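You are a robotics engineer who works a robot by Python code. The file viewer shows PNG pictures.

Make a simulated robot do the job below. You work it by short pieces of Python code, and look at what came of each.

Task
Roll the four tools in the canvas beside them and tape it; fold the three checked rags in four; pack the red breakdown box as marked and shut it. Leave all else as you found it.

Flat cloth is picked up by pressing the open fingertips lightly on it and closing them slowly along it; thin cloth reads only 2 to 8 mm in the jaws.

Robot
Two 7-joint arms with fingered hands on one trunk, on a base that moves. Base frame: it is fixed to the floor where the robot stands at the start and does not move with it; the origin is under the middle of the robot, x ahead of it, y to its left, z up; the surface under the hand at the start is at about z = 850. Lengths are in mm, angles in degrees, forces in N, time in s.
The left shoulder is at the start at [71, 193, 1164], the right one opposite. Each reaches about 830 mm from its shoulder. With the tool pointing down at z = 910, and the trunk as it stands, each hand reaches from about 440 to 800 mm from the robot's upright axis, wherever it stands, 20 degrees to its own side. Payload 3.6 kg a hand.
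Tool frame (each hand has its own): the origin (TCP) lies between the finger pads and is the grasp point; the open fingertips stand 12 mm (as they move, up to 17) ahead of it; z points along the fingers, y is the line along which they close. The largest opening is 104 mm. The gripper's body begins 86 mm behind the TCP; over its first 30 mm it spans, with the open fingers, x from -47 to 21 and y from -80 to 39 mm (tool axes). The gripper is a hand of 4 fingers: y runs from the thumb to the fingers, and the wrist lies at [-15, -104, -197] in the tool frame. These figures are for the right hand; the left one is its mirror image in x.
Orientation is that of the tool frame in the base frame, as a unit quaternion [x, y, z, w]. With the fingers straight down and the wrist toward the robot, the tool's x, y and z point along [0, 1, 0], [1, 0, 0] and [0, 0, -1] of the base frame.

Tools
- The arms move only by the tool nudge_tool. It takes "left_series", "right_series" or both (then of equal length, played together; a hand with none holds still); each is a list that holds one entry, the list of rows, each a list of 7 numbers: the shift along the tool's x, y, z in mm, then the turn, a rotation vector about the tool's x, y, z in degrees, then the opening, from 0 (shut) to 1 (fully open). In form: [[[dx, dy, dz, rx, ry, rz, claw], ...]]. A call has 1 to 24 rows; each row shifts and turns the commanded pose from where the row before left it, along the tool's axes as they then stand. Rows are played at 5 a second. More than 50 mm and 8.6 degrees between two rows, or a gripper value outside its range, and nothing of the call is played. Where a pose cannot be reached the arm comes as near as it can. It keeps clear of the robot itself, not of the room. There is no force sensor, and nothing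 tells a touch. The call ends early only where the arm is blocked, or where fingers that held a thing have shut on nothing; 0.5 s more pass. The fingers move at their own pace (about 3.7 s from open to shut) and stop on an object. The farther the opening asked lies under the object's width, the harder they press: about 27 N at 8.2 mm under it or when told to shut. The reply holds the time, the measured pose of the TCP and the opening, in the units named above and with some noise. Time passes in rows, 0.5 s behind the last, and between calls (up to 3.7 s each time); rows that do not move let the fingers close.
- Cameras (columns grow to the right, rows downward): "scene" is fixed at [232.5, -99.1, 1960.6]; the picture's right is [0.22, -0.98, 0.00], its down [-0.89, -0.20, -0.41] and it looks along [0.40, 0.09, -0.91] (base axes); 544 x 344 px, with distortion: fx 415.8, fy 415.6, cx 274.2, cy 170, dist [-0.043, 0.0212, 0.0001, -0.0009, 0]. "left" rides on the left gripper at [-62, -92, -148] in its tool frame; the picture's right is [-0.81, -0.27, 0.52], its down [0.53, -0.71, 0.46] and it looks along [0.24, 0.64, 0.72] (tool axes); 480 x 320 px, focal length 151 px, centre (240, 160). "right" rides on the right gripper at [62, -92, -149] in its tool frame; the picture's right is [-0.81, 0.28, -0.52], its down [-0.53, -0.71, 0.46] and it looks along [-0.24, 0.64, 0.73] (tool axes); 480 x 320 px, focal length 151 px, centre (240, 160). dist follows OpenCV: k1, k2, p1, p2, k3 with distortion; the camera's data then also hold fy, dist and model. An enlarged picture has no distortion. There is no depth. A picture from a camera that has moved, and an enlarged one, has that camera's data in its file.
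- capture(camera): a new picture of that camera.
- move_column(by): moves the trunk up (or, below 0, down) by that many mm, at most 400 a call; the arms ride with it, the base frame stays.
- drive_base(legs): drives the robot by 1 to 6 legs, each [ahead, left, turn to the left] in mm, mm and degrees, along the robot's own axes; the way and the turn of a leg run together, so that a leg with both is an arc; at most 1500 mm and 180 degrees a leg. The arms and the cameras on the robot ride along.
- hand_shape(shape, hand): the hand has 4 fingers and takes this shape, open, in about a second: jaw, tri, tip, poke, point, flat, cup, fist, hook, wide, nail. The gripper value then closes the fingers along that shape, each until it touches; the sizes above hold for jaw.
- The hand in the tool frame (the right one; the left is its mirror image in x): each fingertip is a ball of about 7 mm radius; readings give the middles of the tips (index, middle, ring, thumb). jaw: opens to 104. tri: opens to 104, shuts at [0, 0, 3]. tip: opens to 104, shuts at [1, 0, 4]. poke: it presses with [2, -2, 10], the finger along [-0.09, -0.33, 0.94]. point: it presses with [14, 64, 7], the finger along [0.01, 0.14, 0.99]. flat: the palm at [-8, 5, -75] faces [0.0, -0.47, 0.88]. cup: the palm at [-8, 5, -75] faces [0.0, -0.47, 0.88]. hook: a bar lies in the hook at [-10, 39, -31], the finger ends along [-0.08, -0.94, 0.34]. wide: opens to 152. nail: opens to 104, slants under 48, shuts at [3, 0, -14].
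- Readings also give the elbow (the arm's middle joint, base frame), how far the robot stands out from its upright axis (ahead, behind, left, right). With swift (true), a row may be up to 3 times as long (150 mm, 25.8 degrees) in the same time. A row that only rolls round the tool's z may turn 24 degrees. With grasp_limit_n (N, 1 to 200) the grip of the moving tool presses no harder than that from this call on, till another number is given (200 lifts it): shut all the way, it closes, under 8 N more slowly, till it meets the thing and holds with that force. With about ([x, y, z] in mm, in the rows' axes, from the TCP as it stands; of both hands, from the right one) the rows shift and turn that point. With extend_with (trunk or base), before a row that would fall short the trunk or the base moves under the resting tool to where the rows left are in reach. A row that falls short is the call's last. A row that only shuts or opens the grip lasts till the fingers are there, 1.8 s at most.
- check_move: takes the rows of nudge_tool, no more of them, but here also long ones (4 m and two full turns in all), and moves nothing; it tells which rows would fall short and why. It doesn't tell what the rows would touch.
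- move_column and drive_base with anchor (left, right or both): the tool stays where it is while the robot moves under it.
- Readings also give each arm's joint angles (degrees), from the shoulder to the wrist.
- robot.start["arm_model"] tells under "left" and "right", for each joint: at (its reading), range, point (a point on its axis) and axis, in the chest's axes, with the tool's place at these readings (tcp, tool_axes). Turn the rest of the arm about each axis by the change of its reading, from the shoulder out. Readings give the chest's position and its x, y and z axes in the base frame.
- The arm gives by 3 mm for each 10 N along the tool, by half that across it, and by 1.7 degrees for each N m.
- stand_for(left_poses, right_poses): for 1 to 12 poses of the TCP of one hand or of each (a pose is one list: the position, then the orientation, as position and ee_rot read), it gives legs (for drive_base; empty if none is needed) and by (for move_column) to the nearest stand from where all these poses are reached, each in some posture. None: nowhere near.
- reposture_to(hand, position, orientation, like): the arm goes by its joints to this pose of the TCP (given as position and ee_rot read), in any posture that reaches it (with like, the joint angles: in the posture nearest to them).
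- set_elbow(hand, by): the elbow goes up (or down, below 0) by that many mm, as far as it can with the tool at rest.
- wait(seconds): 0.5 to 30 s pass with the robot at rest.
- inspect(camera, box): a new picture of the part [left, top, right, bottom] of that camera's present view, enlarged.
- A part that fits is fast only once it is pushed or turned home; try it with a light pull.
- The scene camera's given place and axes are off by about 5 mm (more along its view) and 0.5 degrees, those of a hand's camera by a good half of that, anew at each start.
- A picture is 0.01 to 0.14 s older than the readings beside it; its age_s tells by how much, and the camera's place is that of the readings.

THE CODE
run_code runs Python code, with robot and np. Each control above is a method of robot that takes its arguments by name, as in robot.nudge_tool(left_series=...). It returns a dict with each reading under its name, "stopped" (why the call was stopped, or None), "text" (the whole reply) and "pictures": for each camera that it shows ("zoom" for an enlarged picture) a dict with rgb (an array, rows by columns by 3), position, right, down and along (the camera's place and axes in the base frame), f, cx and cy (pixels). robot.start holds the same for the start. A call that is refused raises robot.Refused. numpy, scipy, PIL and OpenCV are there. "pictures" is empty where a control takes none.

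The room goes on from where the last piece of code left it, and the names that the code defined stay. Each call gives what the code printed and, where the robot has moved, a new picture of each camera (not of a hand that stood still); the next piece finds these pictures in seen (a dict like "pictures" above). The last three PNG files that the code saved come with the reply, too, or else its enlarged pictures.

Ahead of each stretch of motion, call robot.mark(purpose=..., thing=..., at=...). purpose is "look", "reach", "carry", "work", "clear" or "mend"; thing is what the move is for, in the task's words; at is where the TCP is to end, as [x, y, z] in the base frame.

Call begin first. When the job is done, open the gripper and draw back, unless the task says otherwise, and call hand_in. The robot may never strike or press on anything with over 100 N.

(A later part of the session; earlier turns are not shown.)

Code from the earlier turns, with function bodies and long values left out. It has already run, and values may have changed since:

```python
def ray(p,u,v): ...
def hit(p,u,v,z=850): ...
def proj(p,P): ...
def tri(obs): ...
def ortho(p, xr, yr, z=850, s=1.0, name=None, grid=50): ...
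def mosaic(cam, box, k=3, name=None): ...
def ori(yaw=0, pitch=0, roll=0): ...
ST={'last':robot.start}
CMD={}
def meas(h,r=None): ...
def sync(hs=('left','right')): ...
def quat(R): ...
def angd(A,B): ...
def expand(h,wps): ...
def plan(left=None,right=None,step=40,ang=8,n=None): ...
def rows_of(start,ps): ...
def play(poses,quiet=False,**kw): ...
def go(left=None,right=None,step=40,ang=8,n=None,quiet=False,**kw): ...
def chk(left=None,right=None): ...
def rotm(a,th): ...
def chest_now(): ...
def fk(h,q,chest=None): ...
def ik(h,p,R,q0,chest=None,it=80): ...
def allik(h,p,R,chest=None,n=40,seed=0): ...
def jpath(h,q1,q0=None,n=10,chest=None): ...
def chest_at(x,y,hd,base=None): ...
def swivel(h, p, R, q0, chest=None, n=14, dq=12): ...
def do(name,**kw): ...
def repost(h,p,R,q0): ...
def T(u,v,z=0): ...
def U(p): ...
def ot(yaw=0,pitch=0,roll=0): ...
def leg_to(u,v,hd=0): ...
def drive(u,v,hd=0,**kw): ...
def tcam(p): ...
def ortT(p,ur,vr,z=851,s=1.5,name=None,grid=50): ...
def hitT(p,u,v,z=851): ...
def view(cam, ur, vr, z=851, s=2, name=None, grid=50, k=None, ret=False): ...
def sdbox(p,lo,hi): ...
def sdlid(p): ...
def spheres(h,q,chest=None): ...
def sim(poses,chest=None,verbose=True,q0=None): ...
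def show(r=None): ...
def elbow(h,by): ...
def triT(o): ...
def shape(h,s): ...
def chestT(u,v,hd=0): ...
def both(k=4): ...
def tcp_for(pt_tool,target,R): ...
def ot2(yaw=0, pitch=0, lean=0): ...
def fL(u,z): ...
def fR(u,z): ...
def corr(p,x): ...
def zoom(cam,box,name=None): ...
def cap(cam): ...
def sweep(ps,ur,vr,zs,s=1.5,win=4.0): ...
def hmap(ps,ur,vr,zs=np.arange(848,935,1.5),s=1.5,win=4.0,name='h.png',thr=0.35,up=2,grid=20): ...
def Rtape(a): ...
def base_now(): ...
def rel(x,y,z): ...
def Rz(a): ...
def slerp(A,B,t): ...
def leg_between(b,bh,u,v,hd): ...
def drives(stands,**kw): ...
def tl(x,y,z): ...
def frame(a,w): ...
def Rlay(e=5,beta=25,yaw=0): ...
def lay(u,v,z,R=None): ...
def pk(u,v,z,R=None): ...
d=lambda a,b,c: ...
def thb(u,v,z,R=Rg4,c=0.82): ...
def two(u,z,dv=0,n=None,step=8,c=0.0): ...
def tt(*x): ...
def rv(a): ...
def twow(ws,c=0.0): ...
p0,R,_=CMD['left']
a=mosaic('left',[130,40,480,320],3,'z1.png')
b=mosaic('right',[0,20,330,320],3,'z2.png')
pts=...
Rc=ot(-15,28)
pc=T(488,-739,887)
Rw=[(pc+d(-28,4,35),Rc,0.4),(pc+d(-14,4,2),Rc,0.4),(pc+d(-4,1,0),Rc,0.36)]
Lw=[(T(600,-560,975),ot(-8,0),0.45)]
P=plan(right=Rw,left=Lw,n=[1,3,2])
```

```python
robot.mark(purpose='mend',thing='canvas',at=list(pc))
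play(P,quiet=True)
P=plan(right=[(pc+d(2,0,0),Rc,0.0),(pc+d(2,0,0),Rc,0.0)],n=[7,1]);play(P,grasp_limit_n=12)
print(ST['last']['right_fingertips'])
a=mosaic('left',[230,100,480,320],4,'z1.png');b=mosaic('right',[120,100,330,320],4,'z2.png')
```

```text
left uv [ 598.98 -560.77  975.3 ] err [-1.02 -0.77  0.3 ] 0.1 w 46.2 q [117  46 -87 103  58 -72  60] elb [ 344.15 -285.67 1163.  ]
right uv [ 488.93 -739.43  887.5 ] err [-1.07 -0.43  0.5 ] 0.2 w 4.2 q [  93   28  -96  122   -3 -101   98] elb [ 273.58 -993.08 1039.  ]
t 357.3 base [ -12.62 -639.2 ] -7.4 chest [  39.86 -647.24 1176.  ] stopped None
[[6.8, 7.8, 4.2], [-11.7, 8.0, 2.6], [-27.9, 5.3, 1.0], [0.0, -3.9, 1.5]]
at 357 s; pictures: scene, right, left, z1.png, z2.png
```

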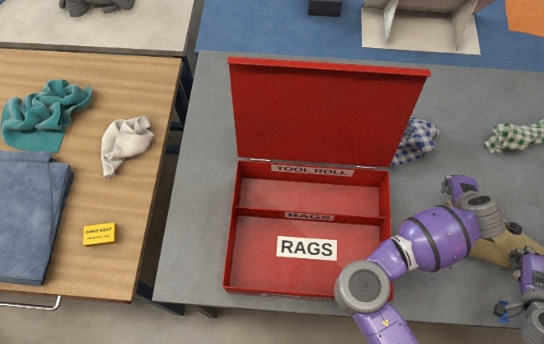

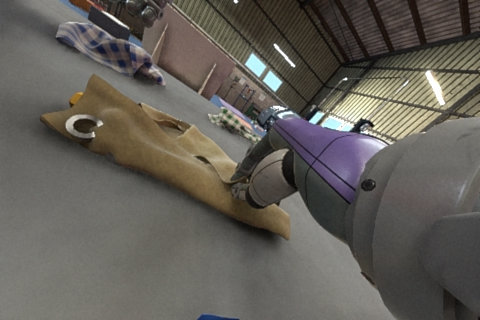

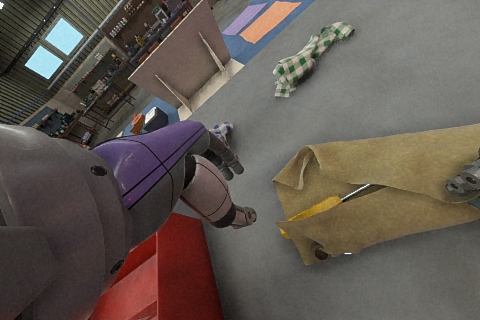

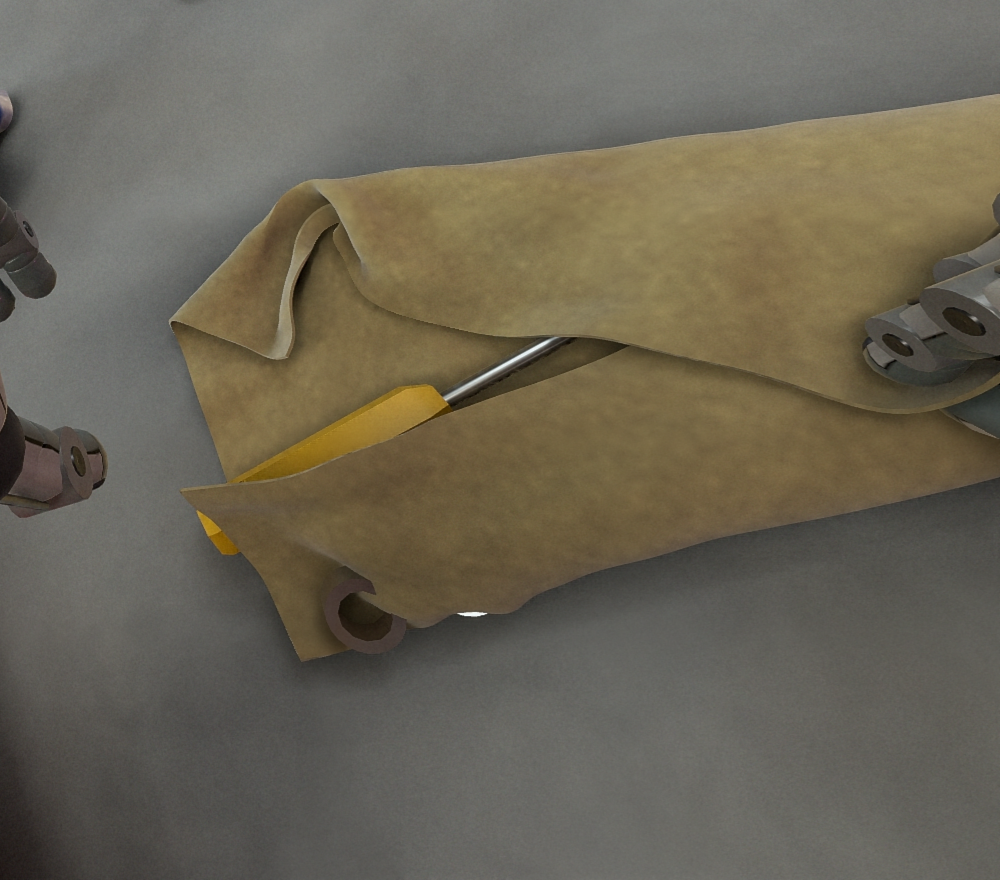

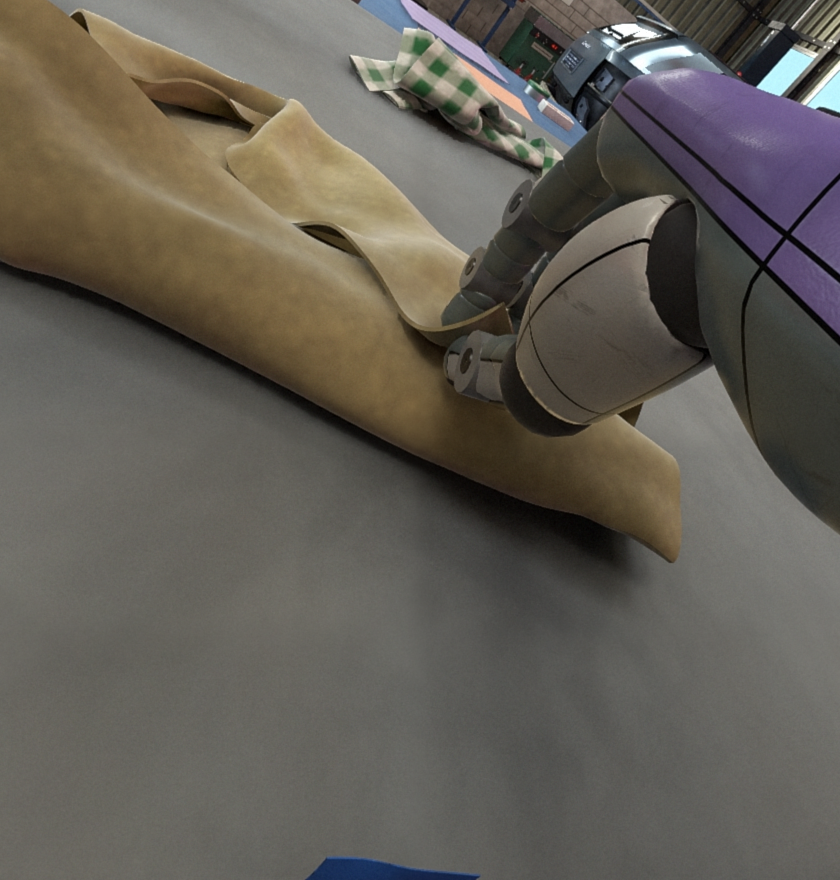

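```python
Rw=[(T(510,-757,935),ot(-15,18),0.0),(T(575,-815,955),ot(-18,5),0.0),(T(640,-858,915),ot(-20,-5),0.0)]
P=plan(right=Rw,step=20);res=sim(P)
play(P)
a=mosaic('left',[230,100,480,320],4,'z1.png');b=mosaic('right',[20,60,330,320],3,'z2.png')
```

```text
right rows 13 fail None {'box': (229, 'cam', 0), 'lid': (365, 'cam', 9), 'table': (85, 'palm', 0)} q [105.07  25.44 -75.43  70.61  49.13 -76.27  57.75] elb [ 302.45 -986.4  1106.64]
arm-arm 70 5
left uv [ 599.08 -560.79  975.3 ] err [-0.92 -0.79  0.3 ] 0.1 w 46.2 q [117  46 -87 103  58 -72  60] elb [ 344.15 -285.67 1163.  ]
right uv [ 639.46 -858.88  915.3 ] err [-0.54 -0.88  0.3 ] 0.2 w 3.6 q [105  26 -75  71  49 -77  57] elb [ 301.77 -987.22 1105.  ]
t 360.3 base [ -12.62 -639.2 ] -7.4 chest [  40.06 -647.27 1176.1 ] stopped None
at 361 s; pictures: scene, right, z1.png, z2.png
```

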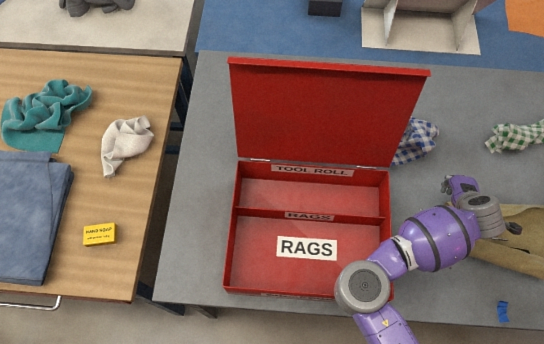

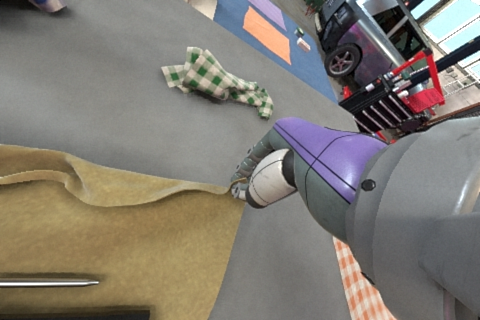

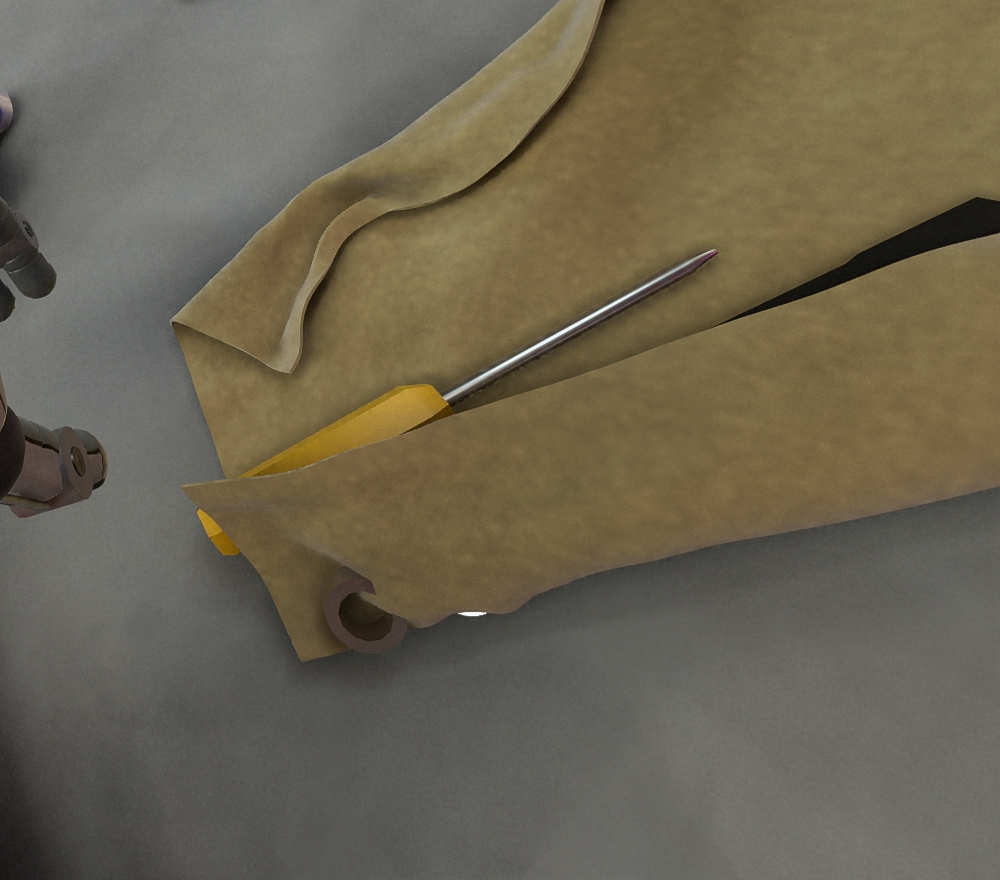

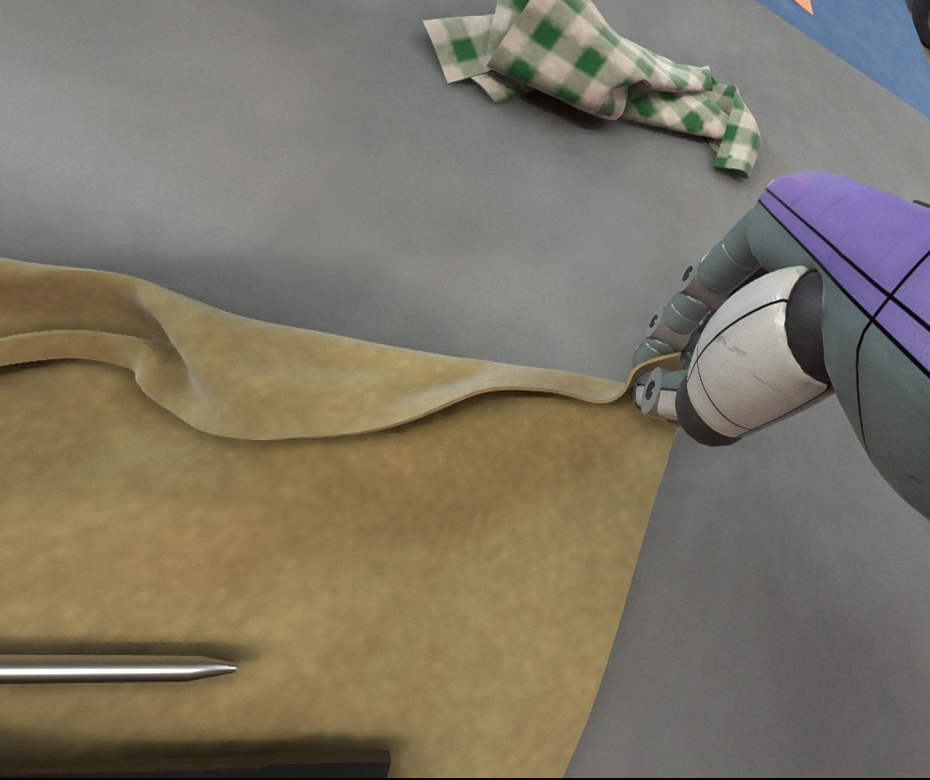

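```python
Rn=ot(-12,-15)
pn=T(553,-573,893)
Lw=[(pn+d(10,0,35),Rn,0.42),(pn+d(8,-1,1),Rn,0.42),(pn,Rn,0.0),(pn,Rn,0.0)]
P=plan(left=Lw,n=[1,3,8,1]);sim(P)
robot.mark(purpose='mend',thing='canvas',at=list(pn))
play(P,grasp_limit_n=12)
print(ST['last']['left_fingertips'])
a=mosaic('left',[170,120,480,320],4,'z1.png');z=zoom('scene',[425,200,525,290],'z3.png')
```

```text
left rows 14 fail None {'box': (96, 'forearm', 13), 'lid': (146, 'palm', 0), 'table': (69, 'palm', 13)} q [111.34  42.56 -90.64  98.28  66.2  -72.25  55.16] elb [ 353.94 -303.9  1136.21]
arm-arm 134 3
left uv [ 552.34 -574.25  892.8 ] err [-0.66 -1.25 -0.2 ] 0.3 w 6.1 q [112  42 -91  99  66 -72  56] elb [ 354.46 -304.43 1135.  ]
right uv [ 639.21 -858.54  915.5 ] err [-0.79 -0.54  0.5 ] 0.1 w 3.6 q [105  26 -75  71  49 -77  58] elb [ 301.77 -987.22 1105.  ]
t 366.5 base [ -12.62 -639.2 ] -7.4 chest [  40.17 -647.18 1174.8 ] stopped None
[[-4.7, 10.0, 3.1], [11.1, 9.2, 3.1], [27.8, 5.9, -0.4], [-0.2, -2.9, 0.7]]
at 367 s; pictures: scene, left, z1.png, z3.png
```

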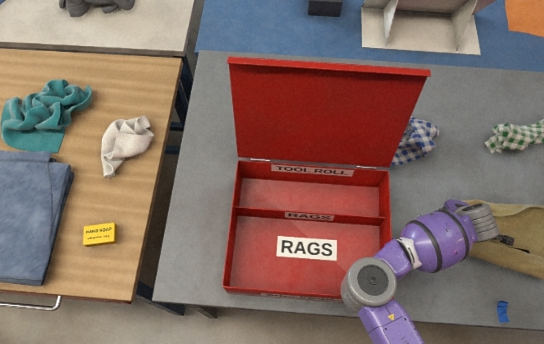

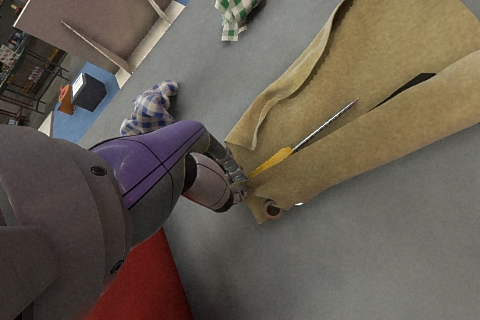

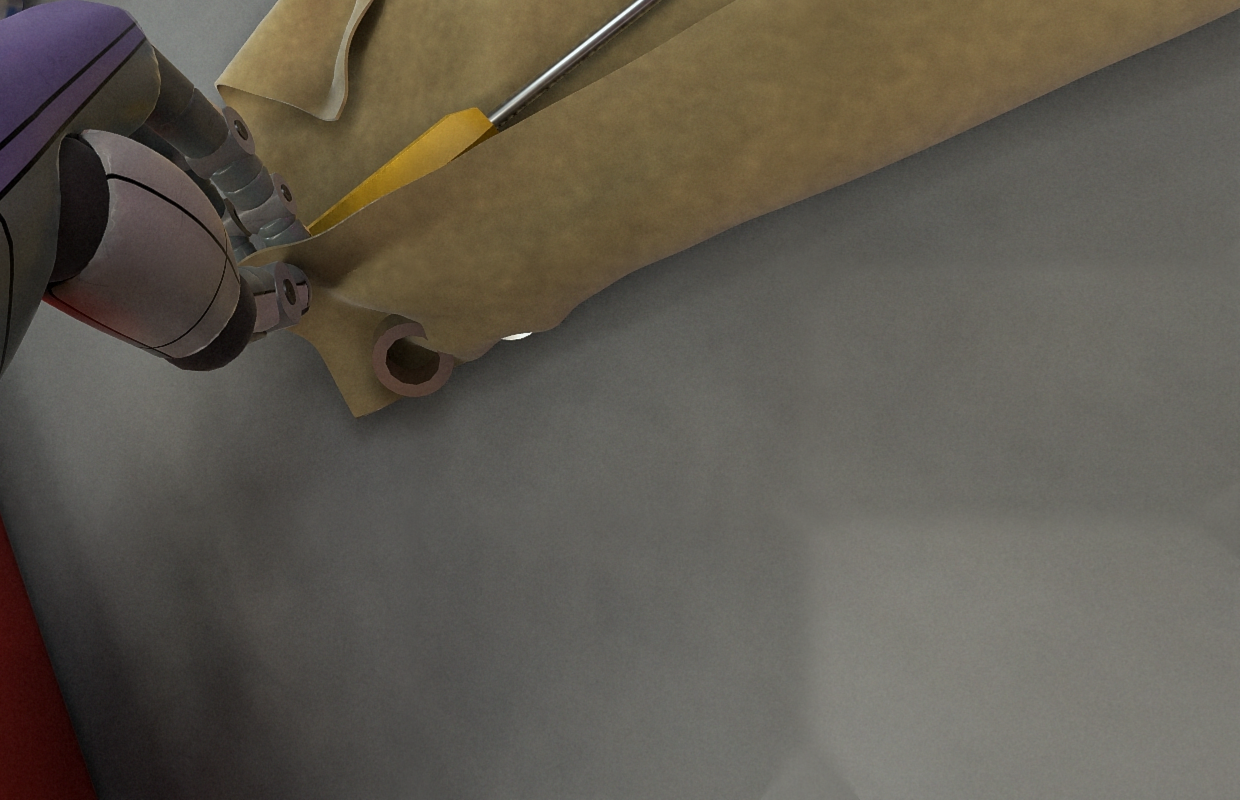

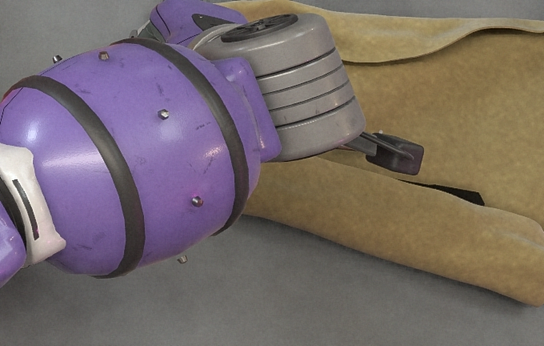

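```python
Lw=[(T(530,-567,912),ot(-12,-8),0.0),(T(500,-561,918),ot(-12,0),0.0),(T(472,-555,903),ot(-12,5),0.0),(T(452,-551,878),ot(-12,8),0.0)]
P=plan(left=Lw,step=10);sim(P)
play(P)
a=mosaic('left',[170,40,480,300],4,'z1.png');z=zoom('scene',[425,200,544,310],'z3.png')
```

```text
left rows 16 fail None {'box': (55, 'forearm', 15), 'lid': (164, 'palm', 0), 'table': (62, 'palm', 15)} q [101.01  60.35 -96.46 137.96  22.79 -74.08  85.06] elb [ 286.43 -226.84 1108.65]
arm-arm 146 0
left uv [ 451.48 -553.03  878.  ] err [-0.52 -2.03  0.  ] 0.3 w 6.1 q [100  60 -96 138  22 -75  85] elb [ 286.07 -228.35 1106.  ]
right uv [ 639.39 -858.67  915.4 ] err [-0.61 -0.67  0.4 ] 0.1 w 3.6 q [105  26 -75  71  49 -77  58] elb [ 301.77 -987.22 1105.  ]
t 370.3 base [ -12.62 -639.2 ] -7.4 chest [  40.06 -647.27 1176.1 ] stopped None
at 376 s; pictures: scene, left, z1.png, z3.png
```

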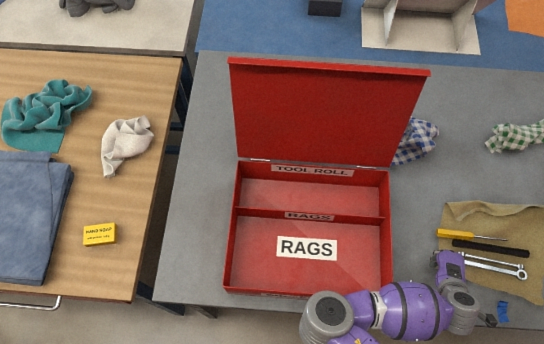

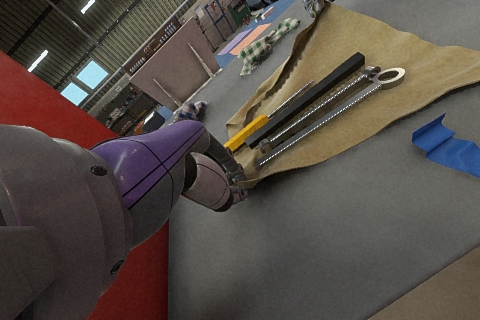

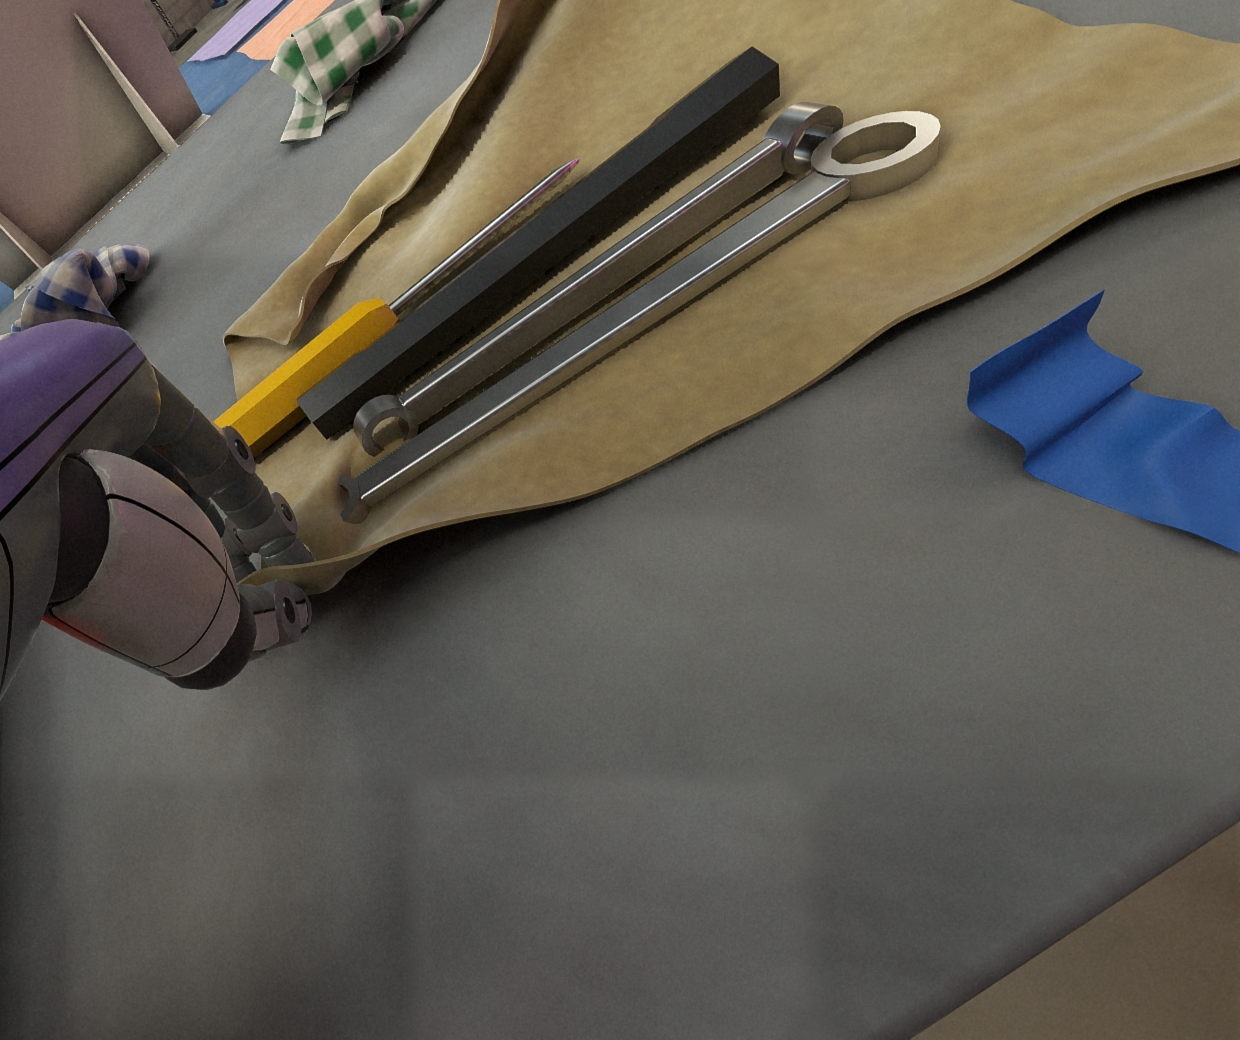

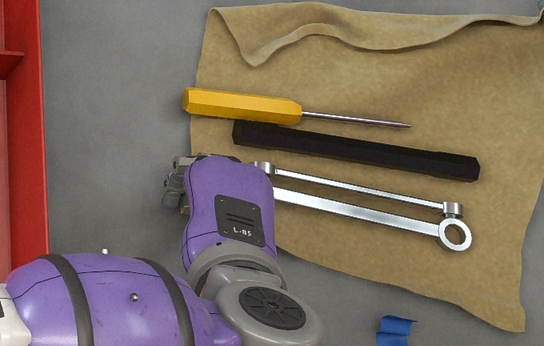

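```python
m=view('scene',(360,700),(-860,-520),858,3,'s.png',grid=20)
m3=view('left',(360,700),(-900,-520),858,3,'s3.png',grid=20)
a=mosaic('left',[225,135,295,205],6,'z1.png')
```

```text
at 376 s; pictures: s.png, s3.png, z1.png
```

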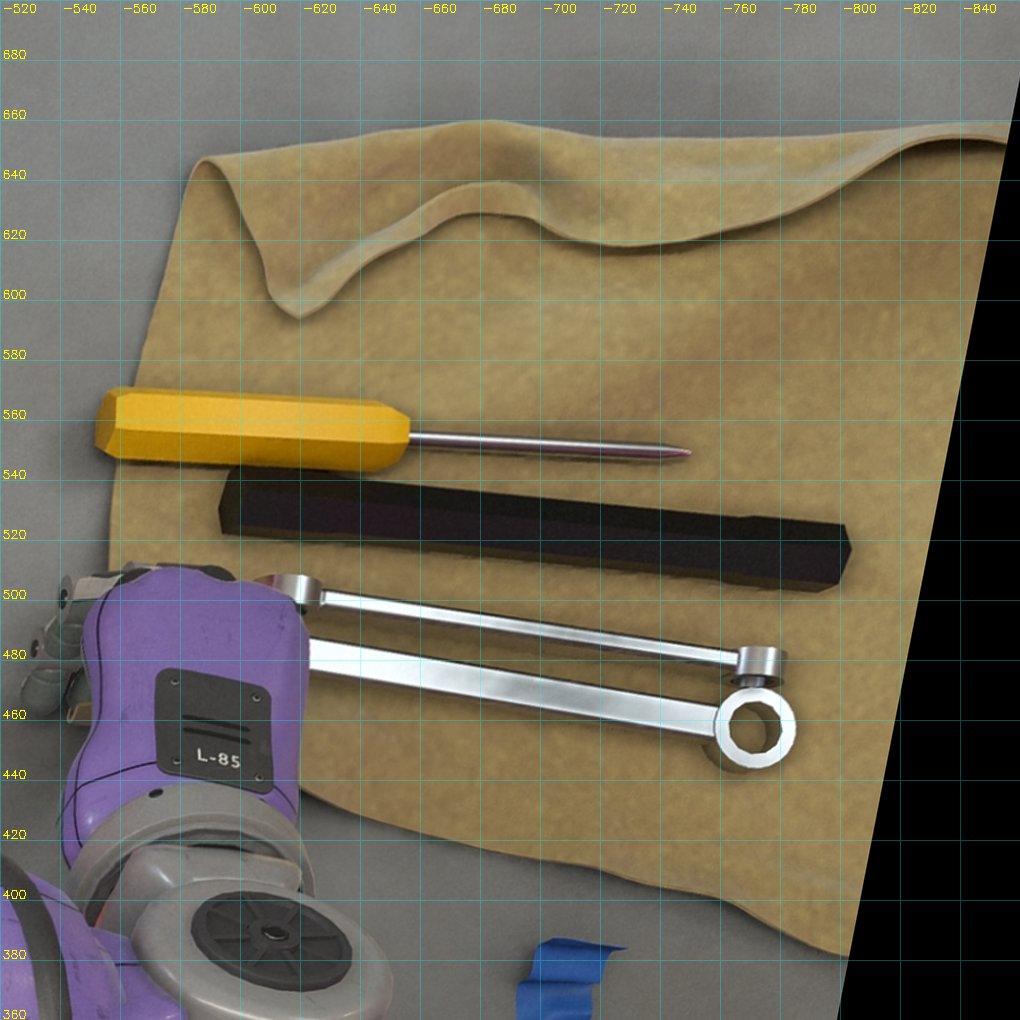

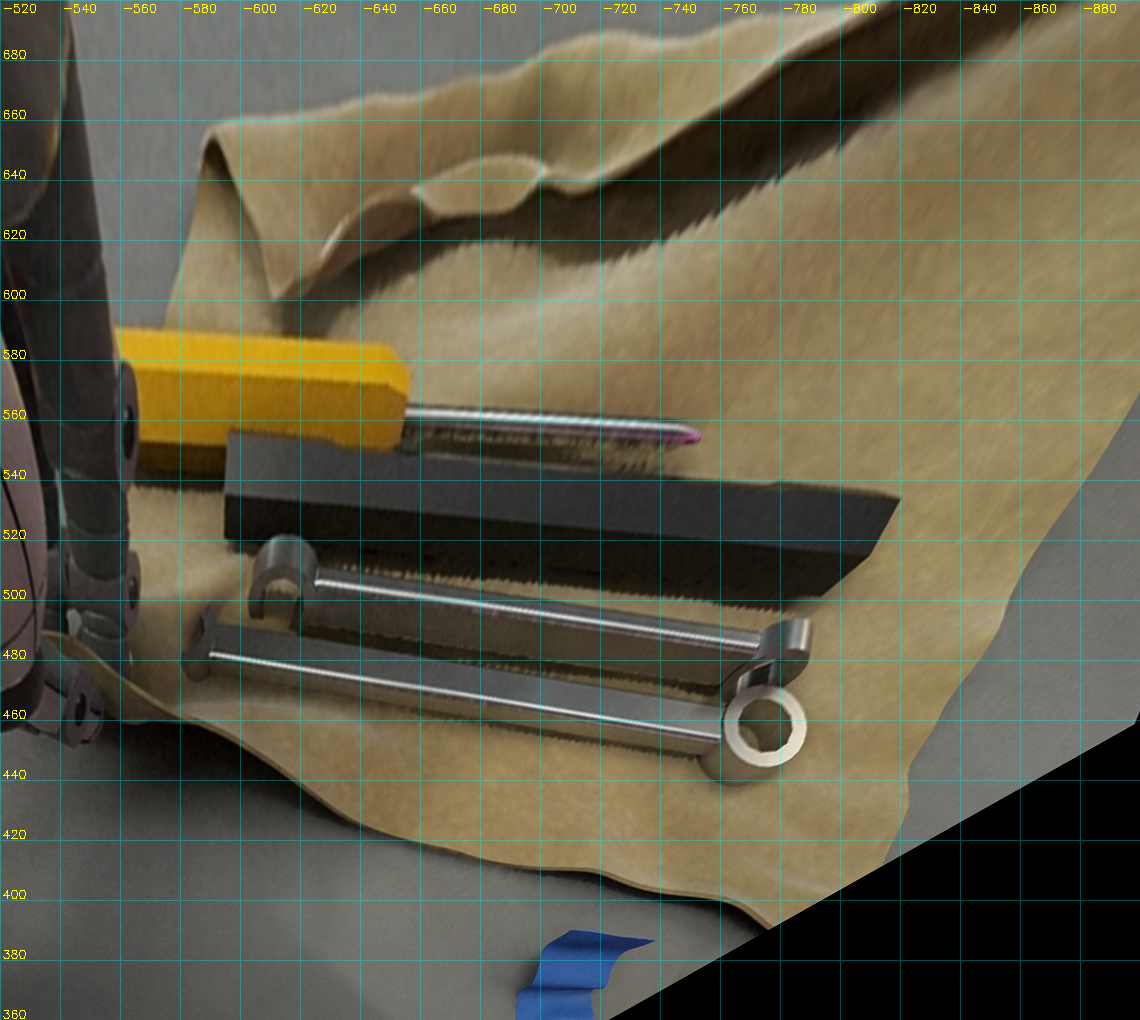

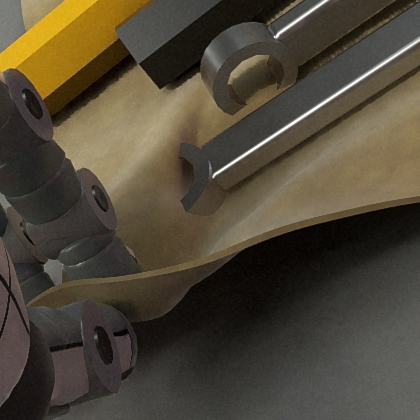

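```python
Rs=ot(-10,0)
ps=T(465.6,-714,862.8)
Rw=[(T(662,-865,880),ot(-20,-5),0.0),(T(670,-867,868),ot(-20,-5),0.0),(T(674,-868,869),ot(-20,-5),0.3),(T(672,-868,920),ot(-18,-3),0.3),(T(520,-760,935),Rs,0.24),(ps-Rs[:,1]*5+d(0,0,35),Rs,0.24)]
P=plan(right=Rw,n=[2,2,4,2,4,3]);sim(P)
robot.mark(purpose='mend',thing='spanner',at=list(ps))
play(P)
b=mosaic('right',[60,100,330,320],4,'z2.png');a=mosaic('left',[200,40,480,260],4,'z1.png')
```

```text
right rows 18 fail None {'box': (228, 'cam', 17), 'lid': (358, 'palm', 17), 'table': (48, 'palm', 3)} q [ 97.52  26.64 -82.14 118.85  35.61 -97.13  87.31] elb [ 288.56 -990.12 1067.  ]
arm-arm 38 17
left uv [ 451.49 -552.93  878.  ] err [-0.51 -1.93  0.  ] 0.3 w 6.1 q [102  60 -98 138  22 -74  86] elb [ 288.05 -228.64 1110.  ]
right uv [ 459.04 -713.67  898.8 ] err [-1.63 -0.54  1.  ] 0.3 w 26.2 q [ 97  27 -82 119  36 -97  87] elb [ 288.02 -991.21 1065.  ]
t 379.9 base [ -12.62 -639.2 ] -7.4 chest [  40.05 -647.37 1175.4 ] stopped None
at 380 s; pictures: scene, right, z2.png, z1.png
```

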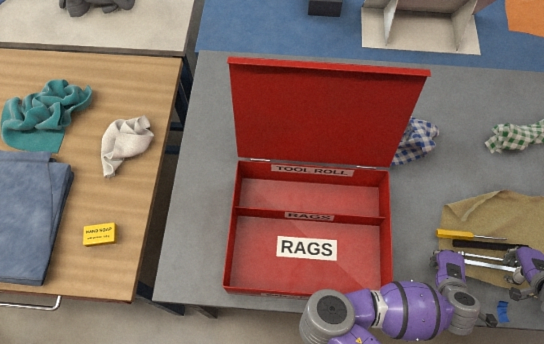

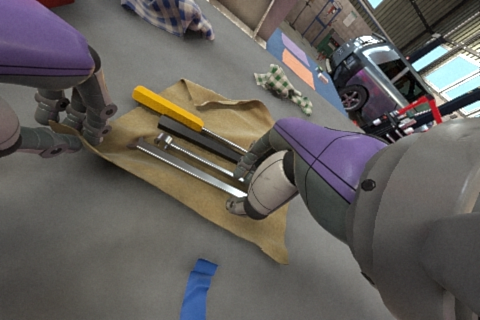

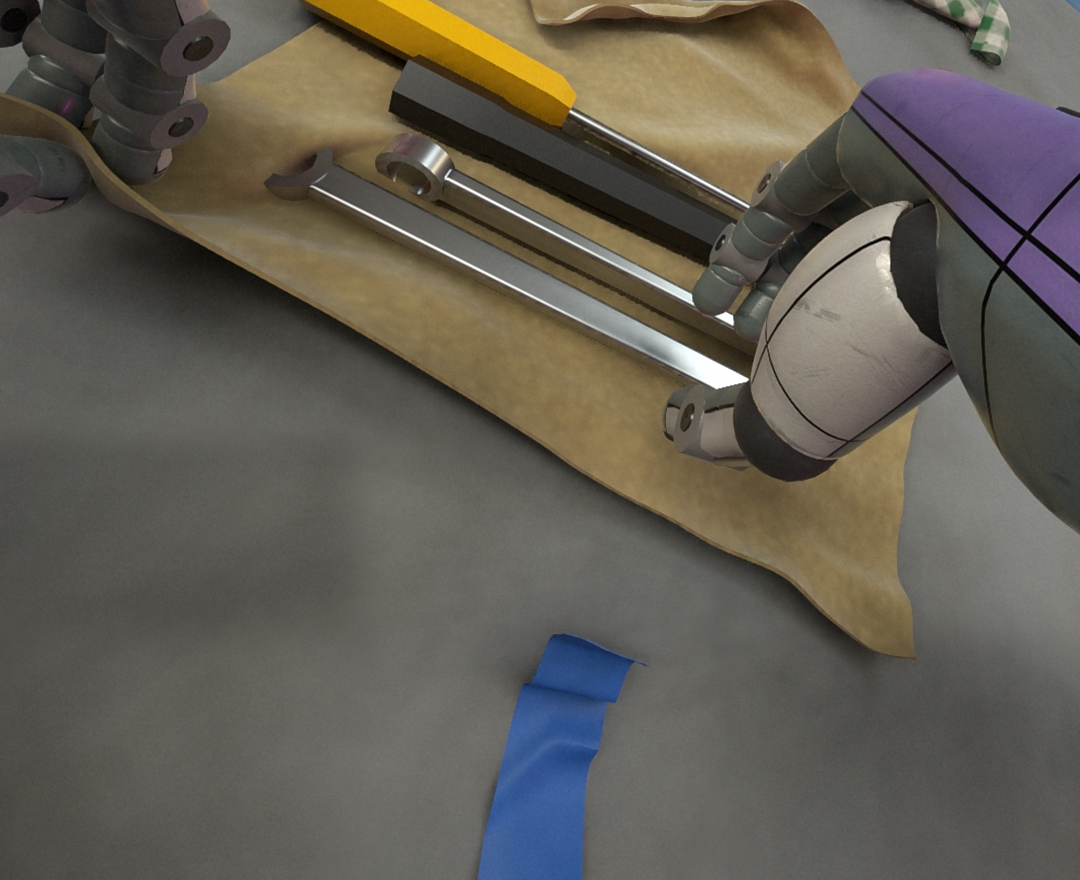

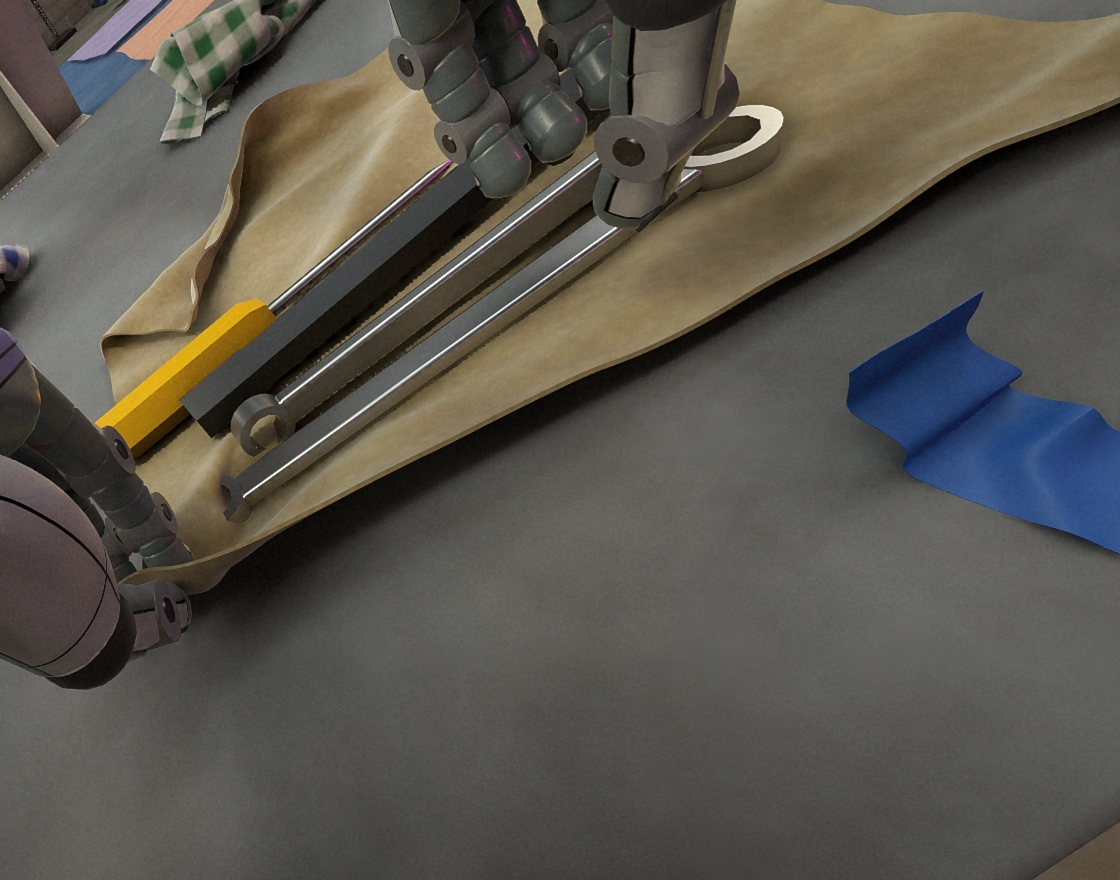

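```python
print(triT([(a,243,496),(b,310,187)]))
# near top edge of the shank: intersect rays with the vertical plane found from the left end
for z_ in (858,860,862):
    print(z_,hitT(a,610,233,z_),hitT(b,715,388,z_),hitT(a,430,366,z_),hitT(b,520,290,z_))
```

```text
(array([ 482.1 , -590.63,  858.03]), array([0.3, 0.3]))
858 [ 466.45 -732.55  858.  ] [ 466.68 -735.61  858.  ] [ 472.17 -666.01  858.  ] [ 475.42 -658.03  858.  ]
860 [ 464.65 -730.7   860.  ] [ 465.76 -734.56  860.  ] [ 470.3  -665.03  860.  ] [ 474.4  -657.81  860.  ]
862 [ 462.85 -728.85  862.  ] [ 464.83 -733.52  862.  ] [ 468.42 -664.05  862.  ] [ 473.38 -657.59  862.  ]
at 380 s; pictures: none, as the robot has not moved
```

```python
m=view('scene',(400,600),(-820,-540),859,4,'s.png',grid=20)
m2=view('right',(400,600),(-820,-540),859,4,'s2.png',grid=20)
```

```text
at 380 s; pictures: s.png, s2.png
```

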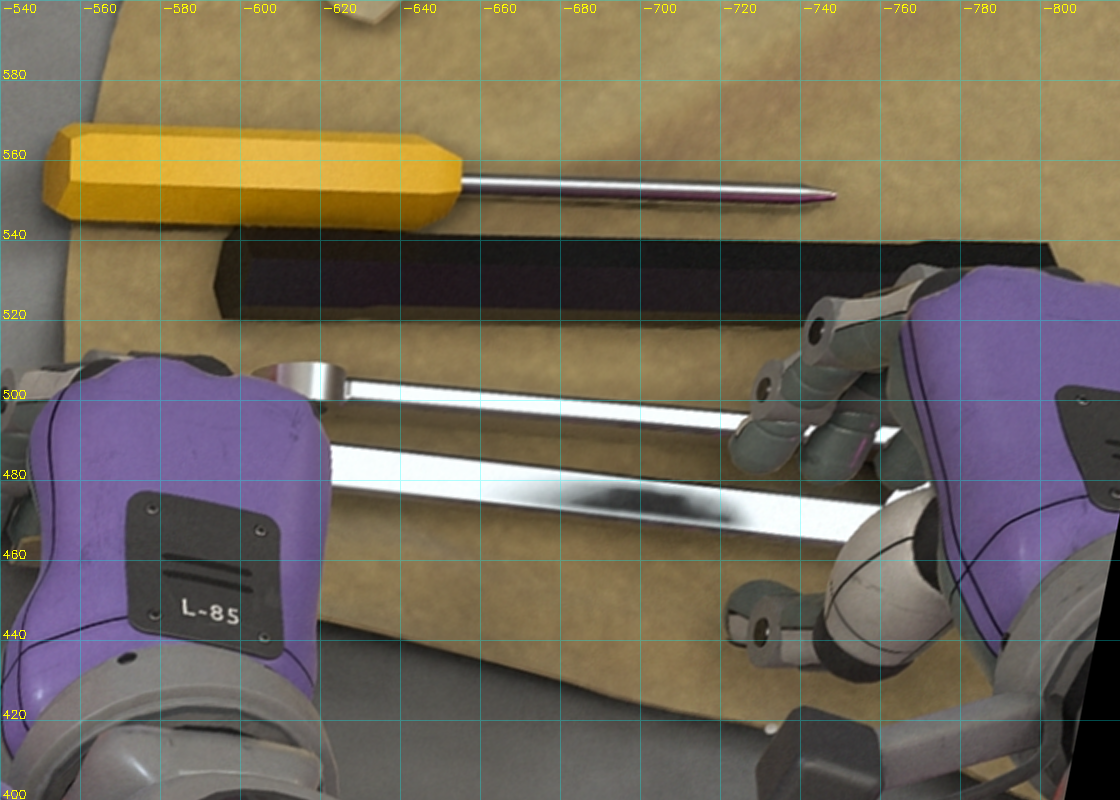

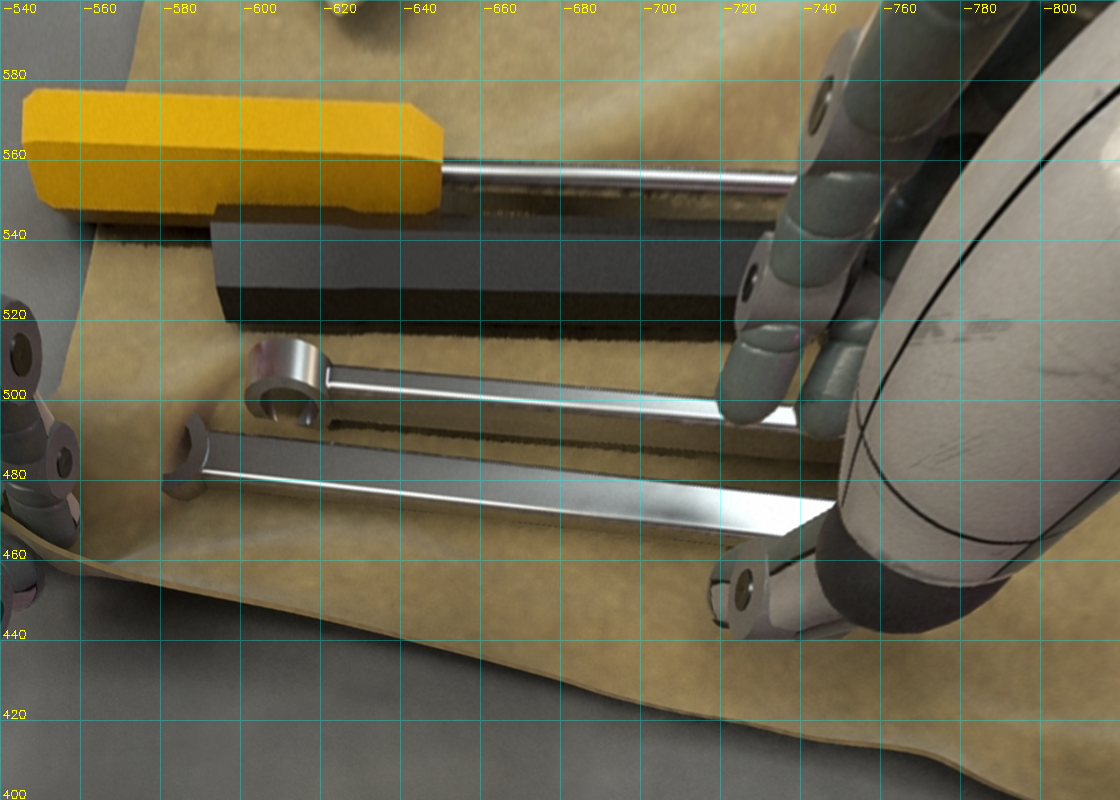

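```python
Rs=ot(-6,0)
ps=T(473.5,-714,862.0)
Rw=[(ps-Rs[:,1]*3+d(0,0,14),Rs,0.2),(ps-Rs[:,1]*3,Rs,0.2),(ps,Rs,0.0),(ps,Rs,0.0),(ps+d(0,0,7),Rs,0.0)]
P=plan(right=Rw,n=[2,3,4,1,2]);play(P,grasp_limit_n=14)
print(ST['last']['right_fingertips'])
b=mosaic('right',[60,100,330,320],4,'z2.png');a=mosaic('left',[200,40,480,260],4,'z1.png')
```

```text
left uv [ 451.39 -552.92  878.1 ] err [-0.61 -1.92  0.1 ] 0.3 w 6.1 q [102  60 -98 138  22 -74  86] elb [ 288.05 -228.64 1110.  ]
right uv [ 472.45 -715.29  869.2 ] err [-1.05 -1.29  0.2 ] 0.2 w 10.1 q [ 96  28 -84 116  33 -89  83] elb [ 281.19 -996.25 1057.  ]
t 383.1 base [ -12.62 -639.2 ] -7.4 chest [  40.05 -647.37 1175.1 ] stopped None
[[4.7, 8.0, 2.2], [-11.0, 9.3, 2.4], [-28.0, 8.2, 0.7], [1.9, -0.9, -0.7]]
at 384 s; pictures: scene, right, z2.png, z1.png
```

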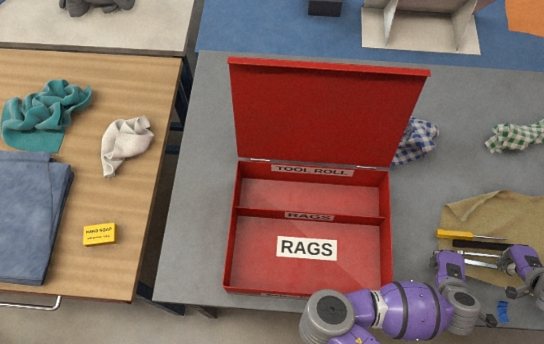

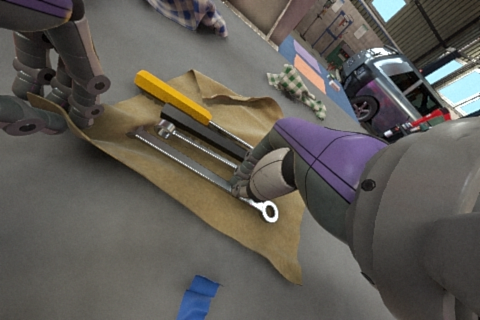

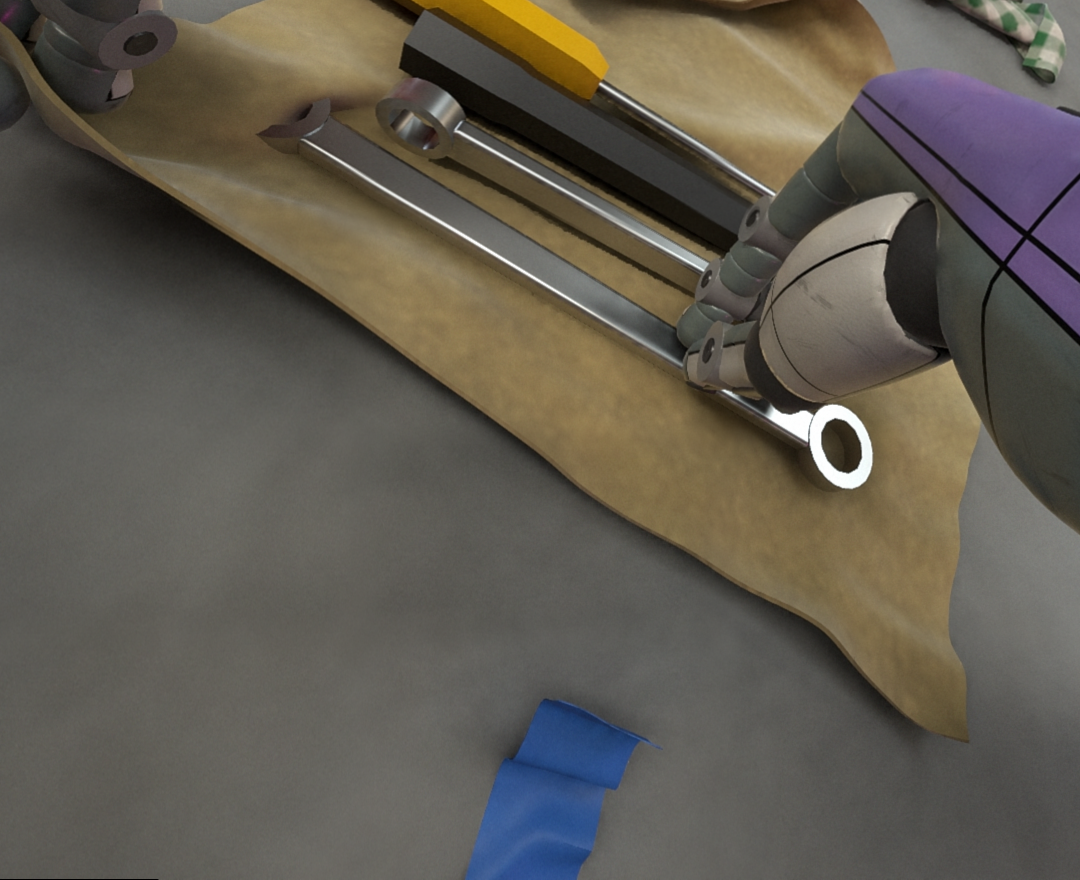

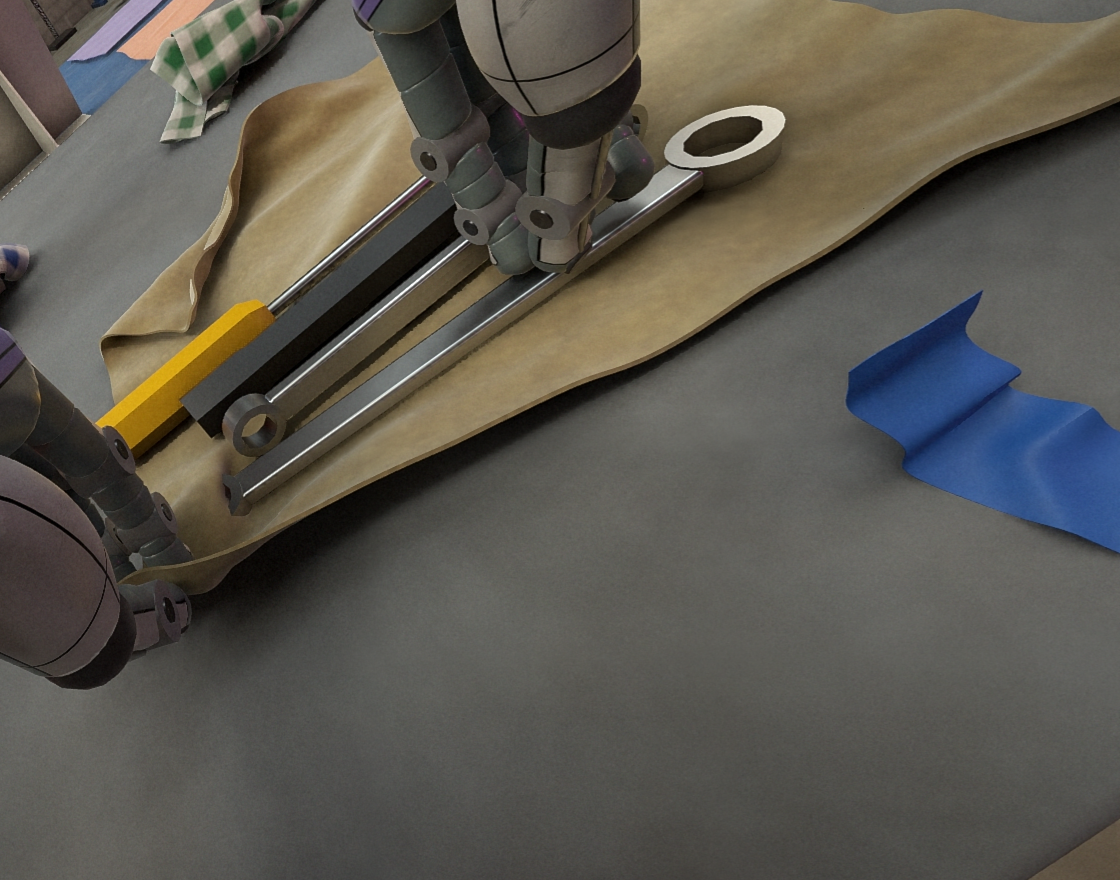

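```python
X,e=triT([(a,724,138),(b,840,447)]);print(X,e)
Rq=ot(-6,18)
robot.mark(purpose='mend',thing='spanner',at=list(pk(X[0],X[1],860,Rq)[0]))
go(right=[(T(470,-745,915),ot(-6,10),0.1)],n=[3],quiet=True)
shape('right','poke')
go(right=[pk(X[0],X[1],880,Rq)],n=[3])
ft=np.array(ST['last']['right_fingertips']);print(ft[0],U(meas('right')[0]+meas('right')[1]@ft[0]))
b=mosaic('right',[150,130,330,290],6,'z2.png');a=mosaic('left',[320,20,440,130],6,'z1.png')
```

```text
[ 463.82 -770.54  861.41] [1.2 1.2]
right poke 0.0 [[1.2, 6.1, 5.0], [-9.5, -3.3, -42.0], [-24.7, -6.8, -50.2], [12.5, 1.4, -39.2]]
left uv [ 451.3 -552.9  878.1] err [-0.7 -1.9  0.1] 0.3 w 6.1 q [102  60 -98 138  22 -74  86] elb [ 288.05 -228.64 1110.  ]
right uv [ 459.26 -773.07  882.9 ] err [-1.57 -0.93  0.44] 0.3 w 0.0 q [ 92  41 -90 131   8 -88  89] elb [  233.06 -1053.7   1053.  ]
t 388.1 base [ -12.41 -641.15] -7.5 chest [  39.93 -647.45 1174.9 ] stopped None
[2.1 1.3 2.6] [ 461.51 -771.18  880.84]
at 388 s; pictures: scene, right, z2.png, z1.png
```

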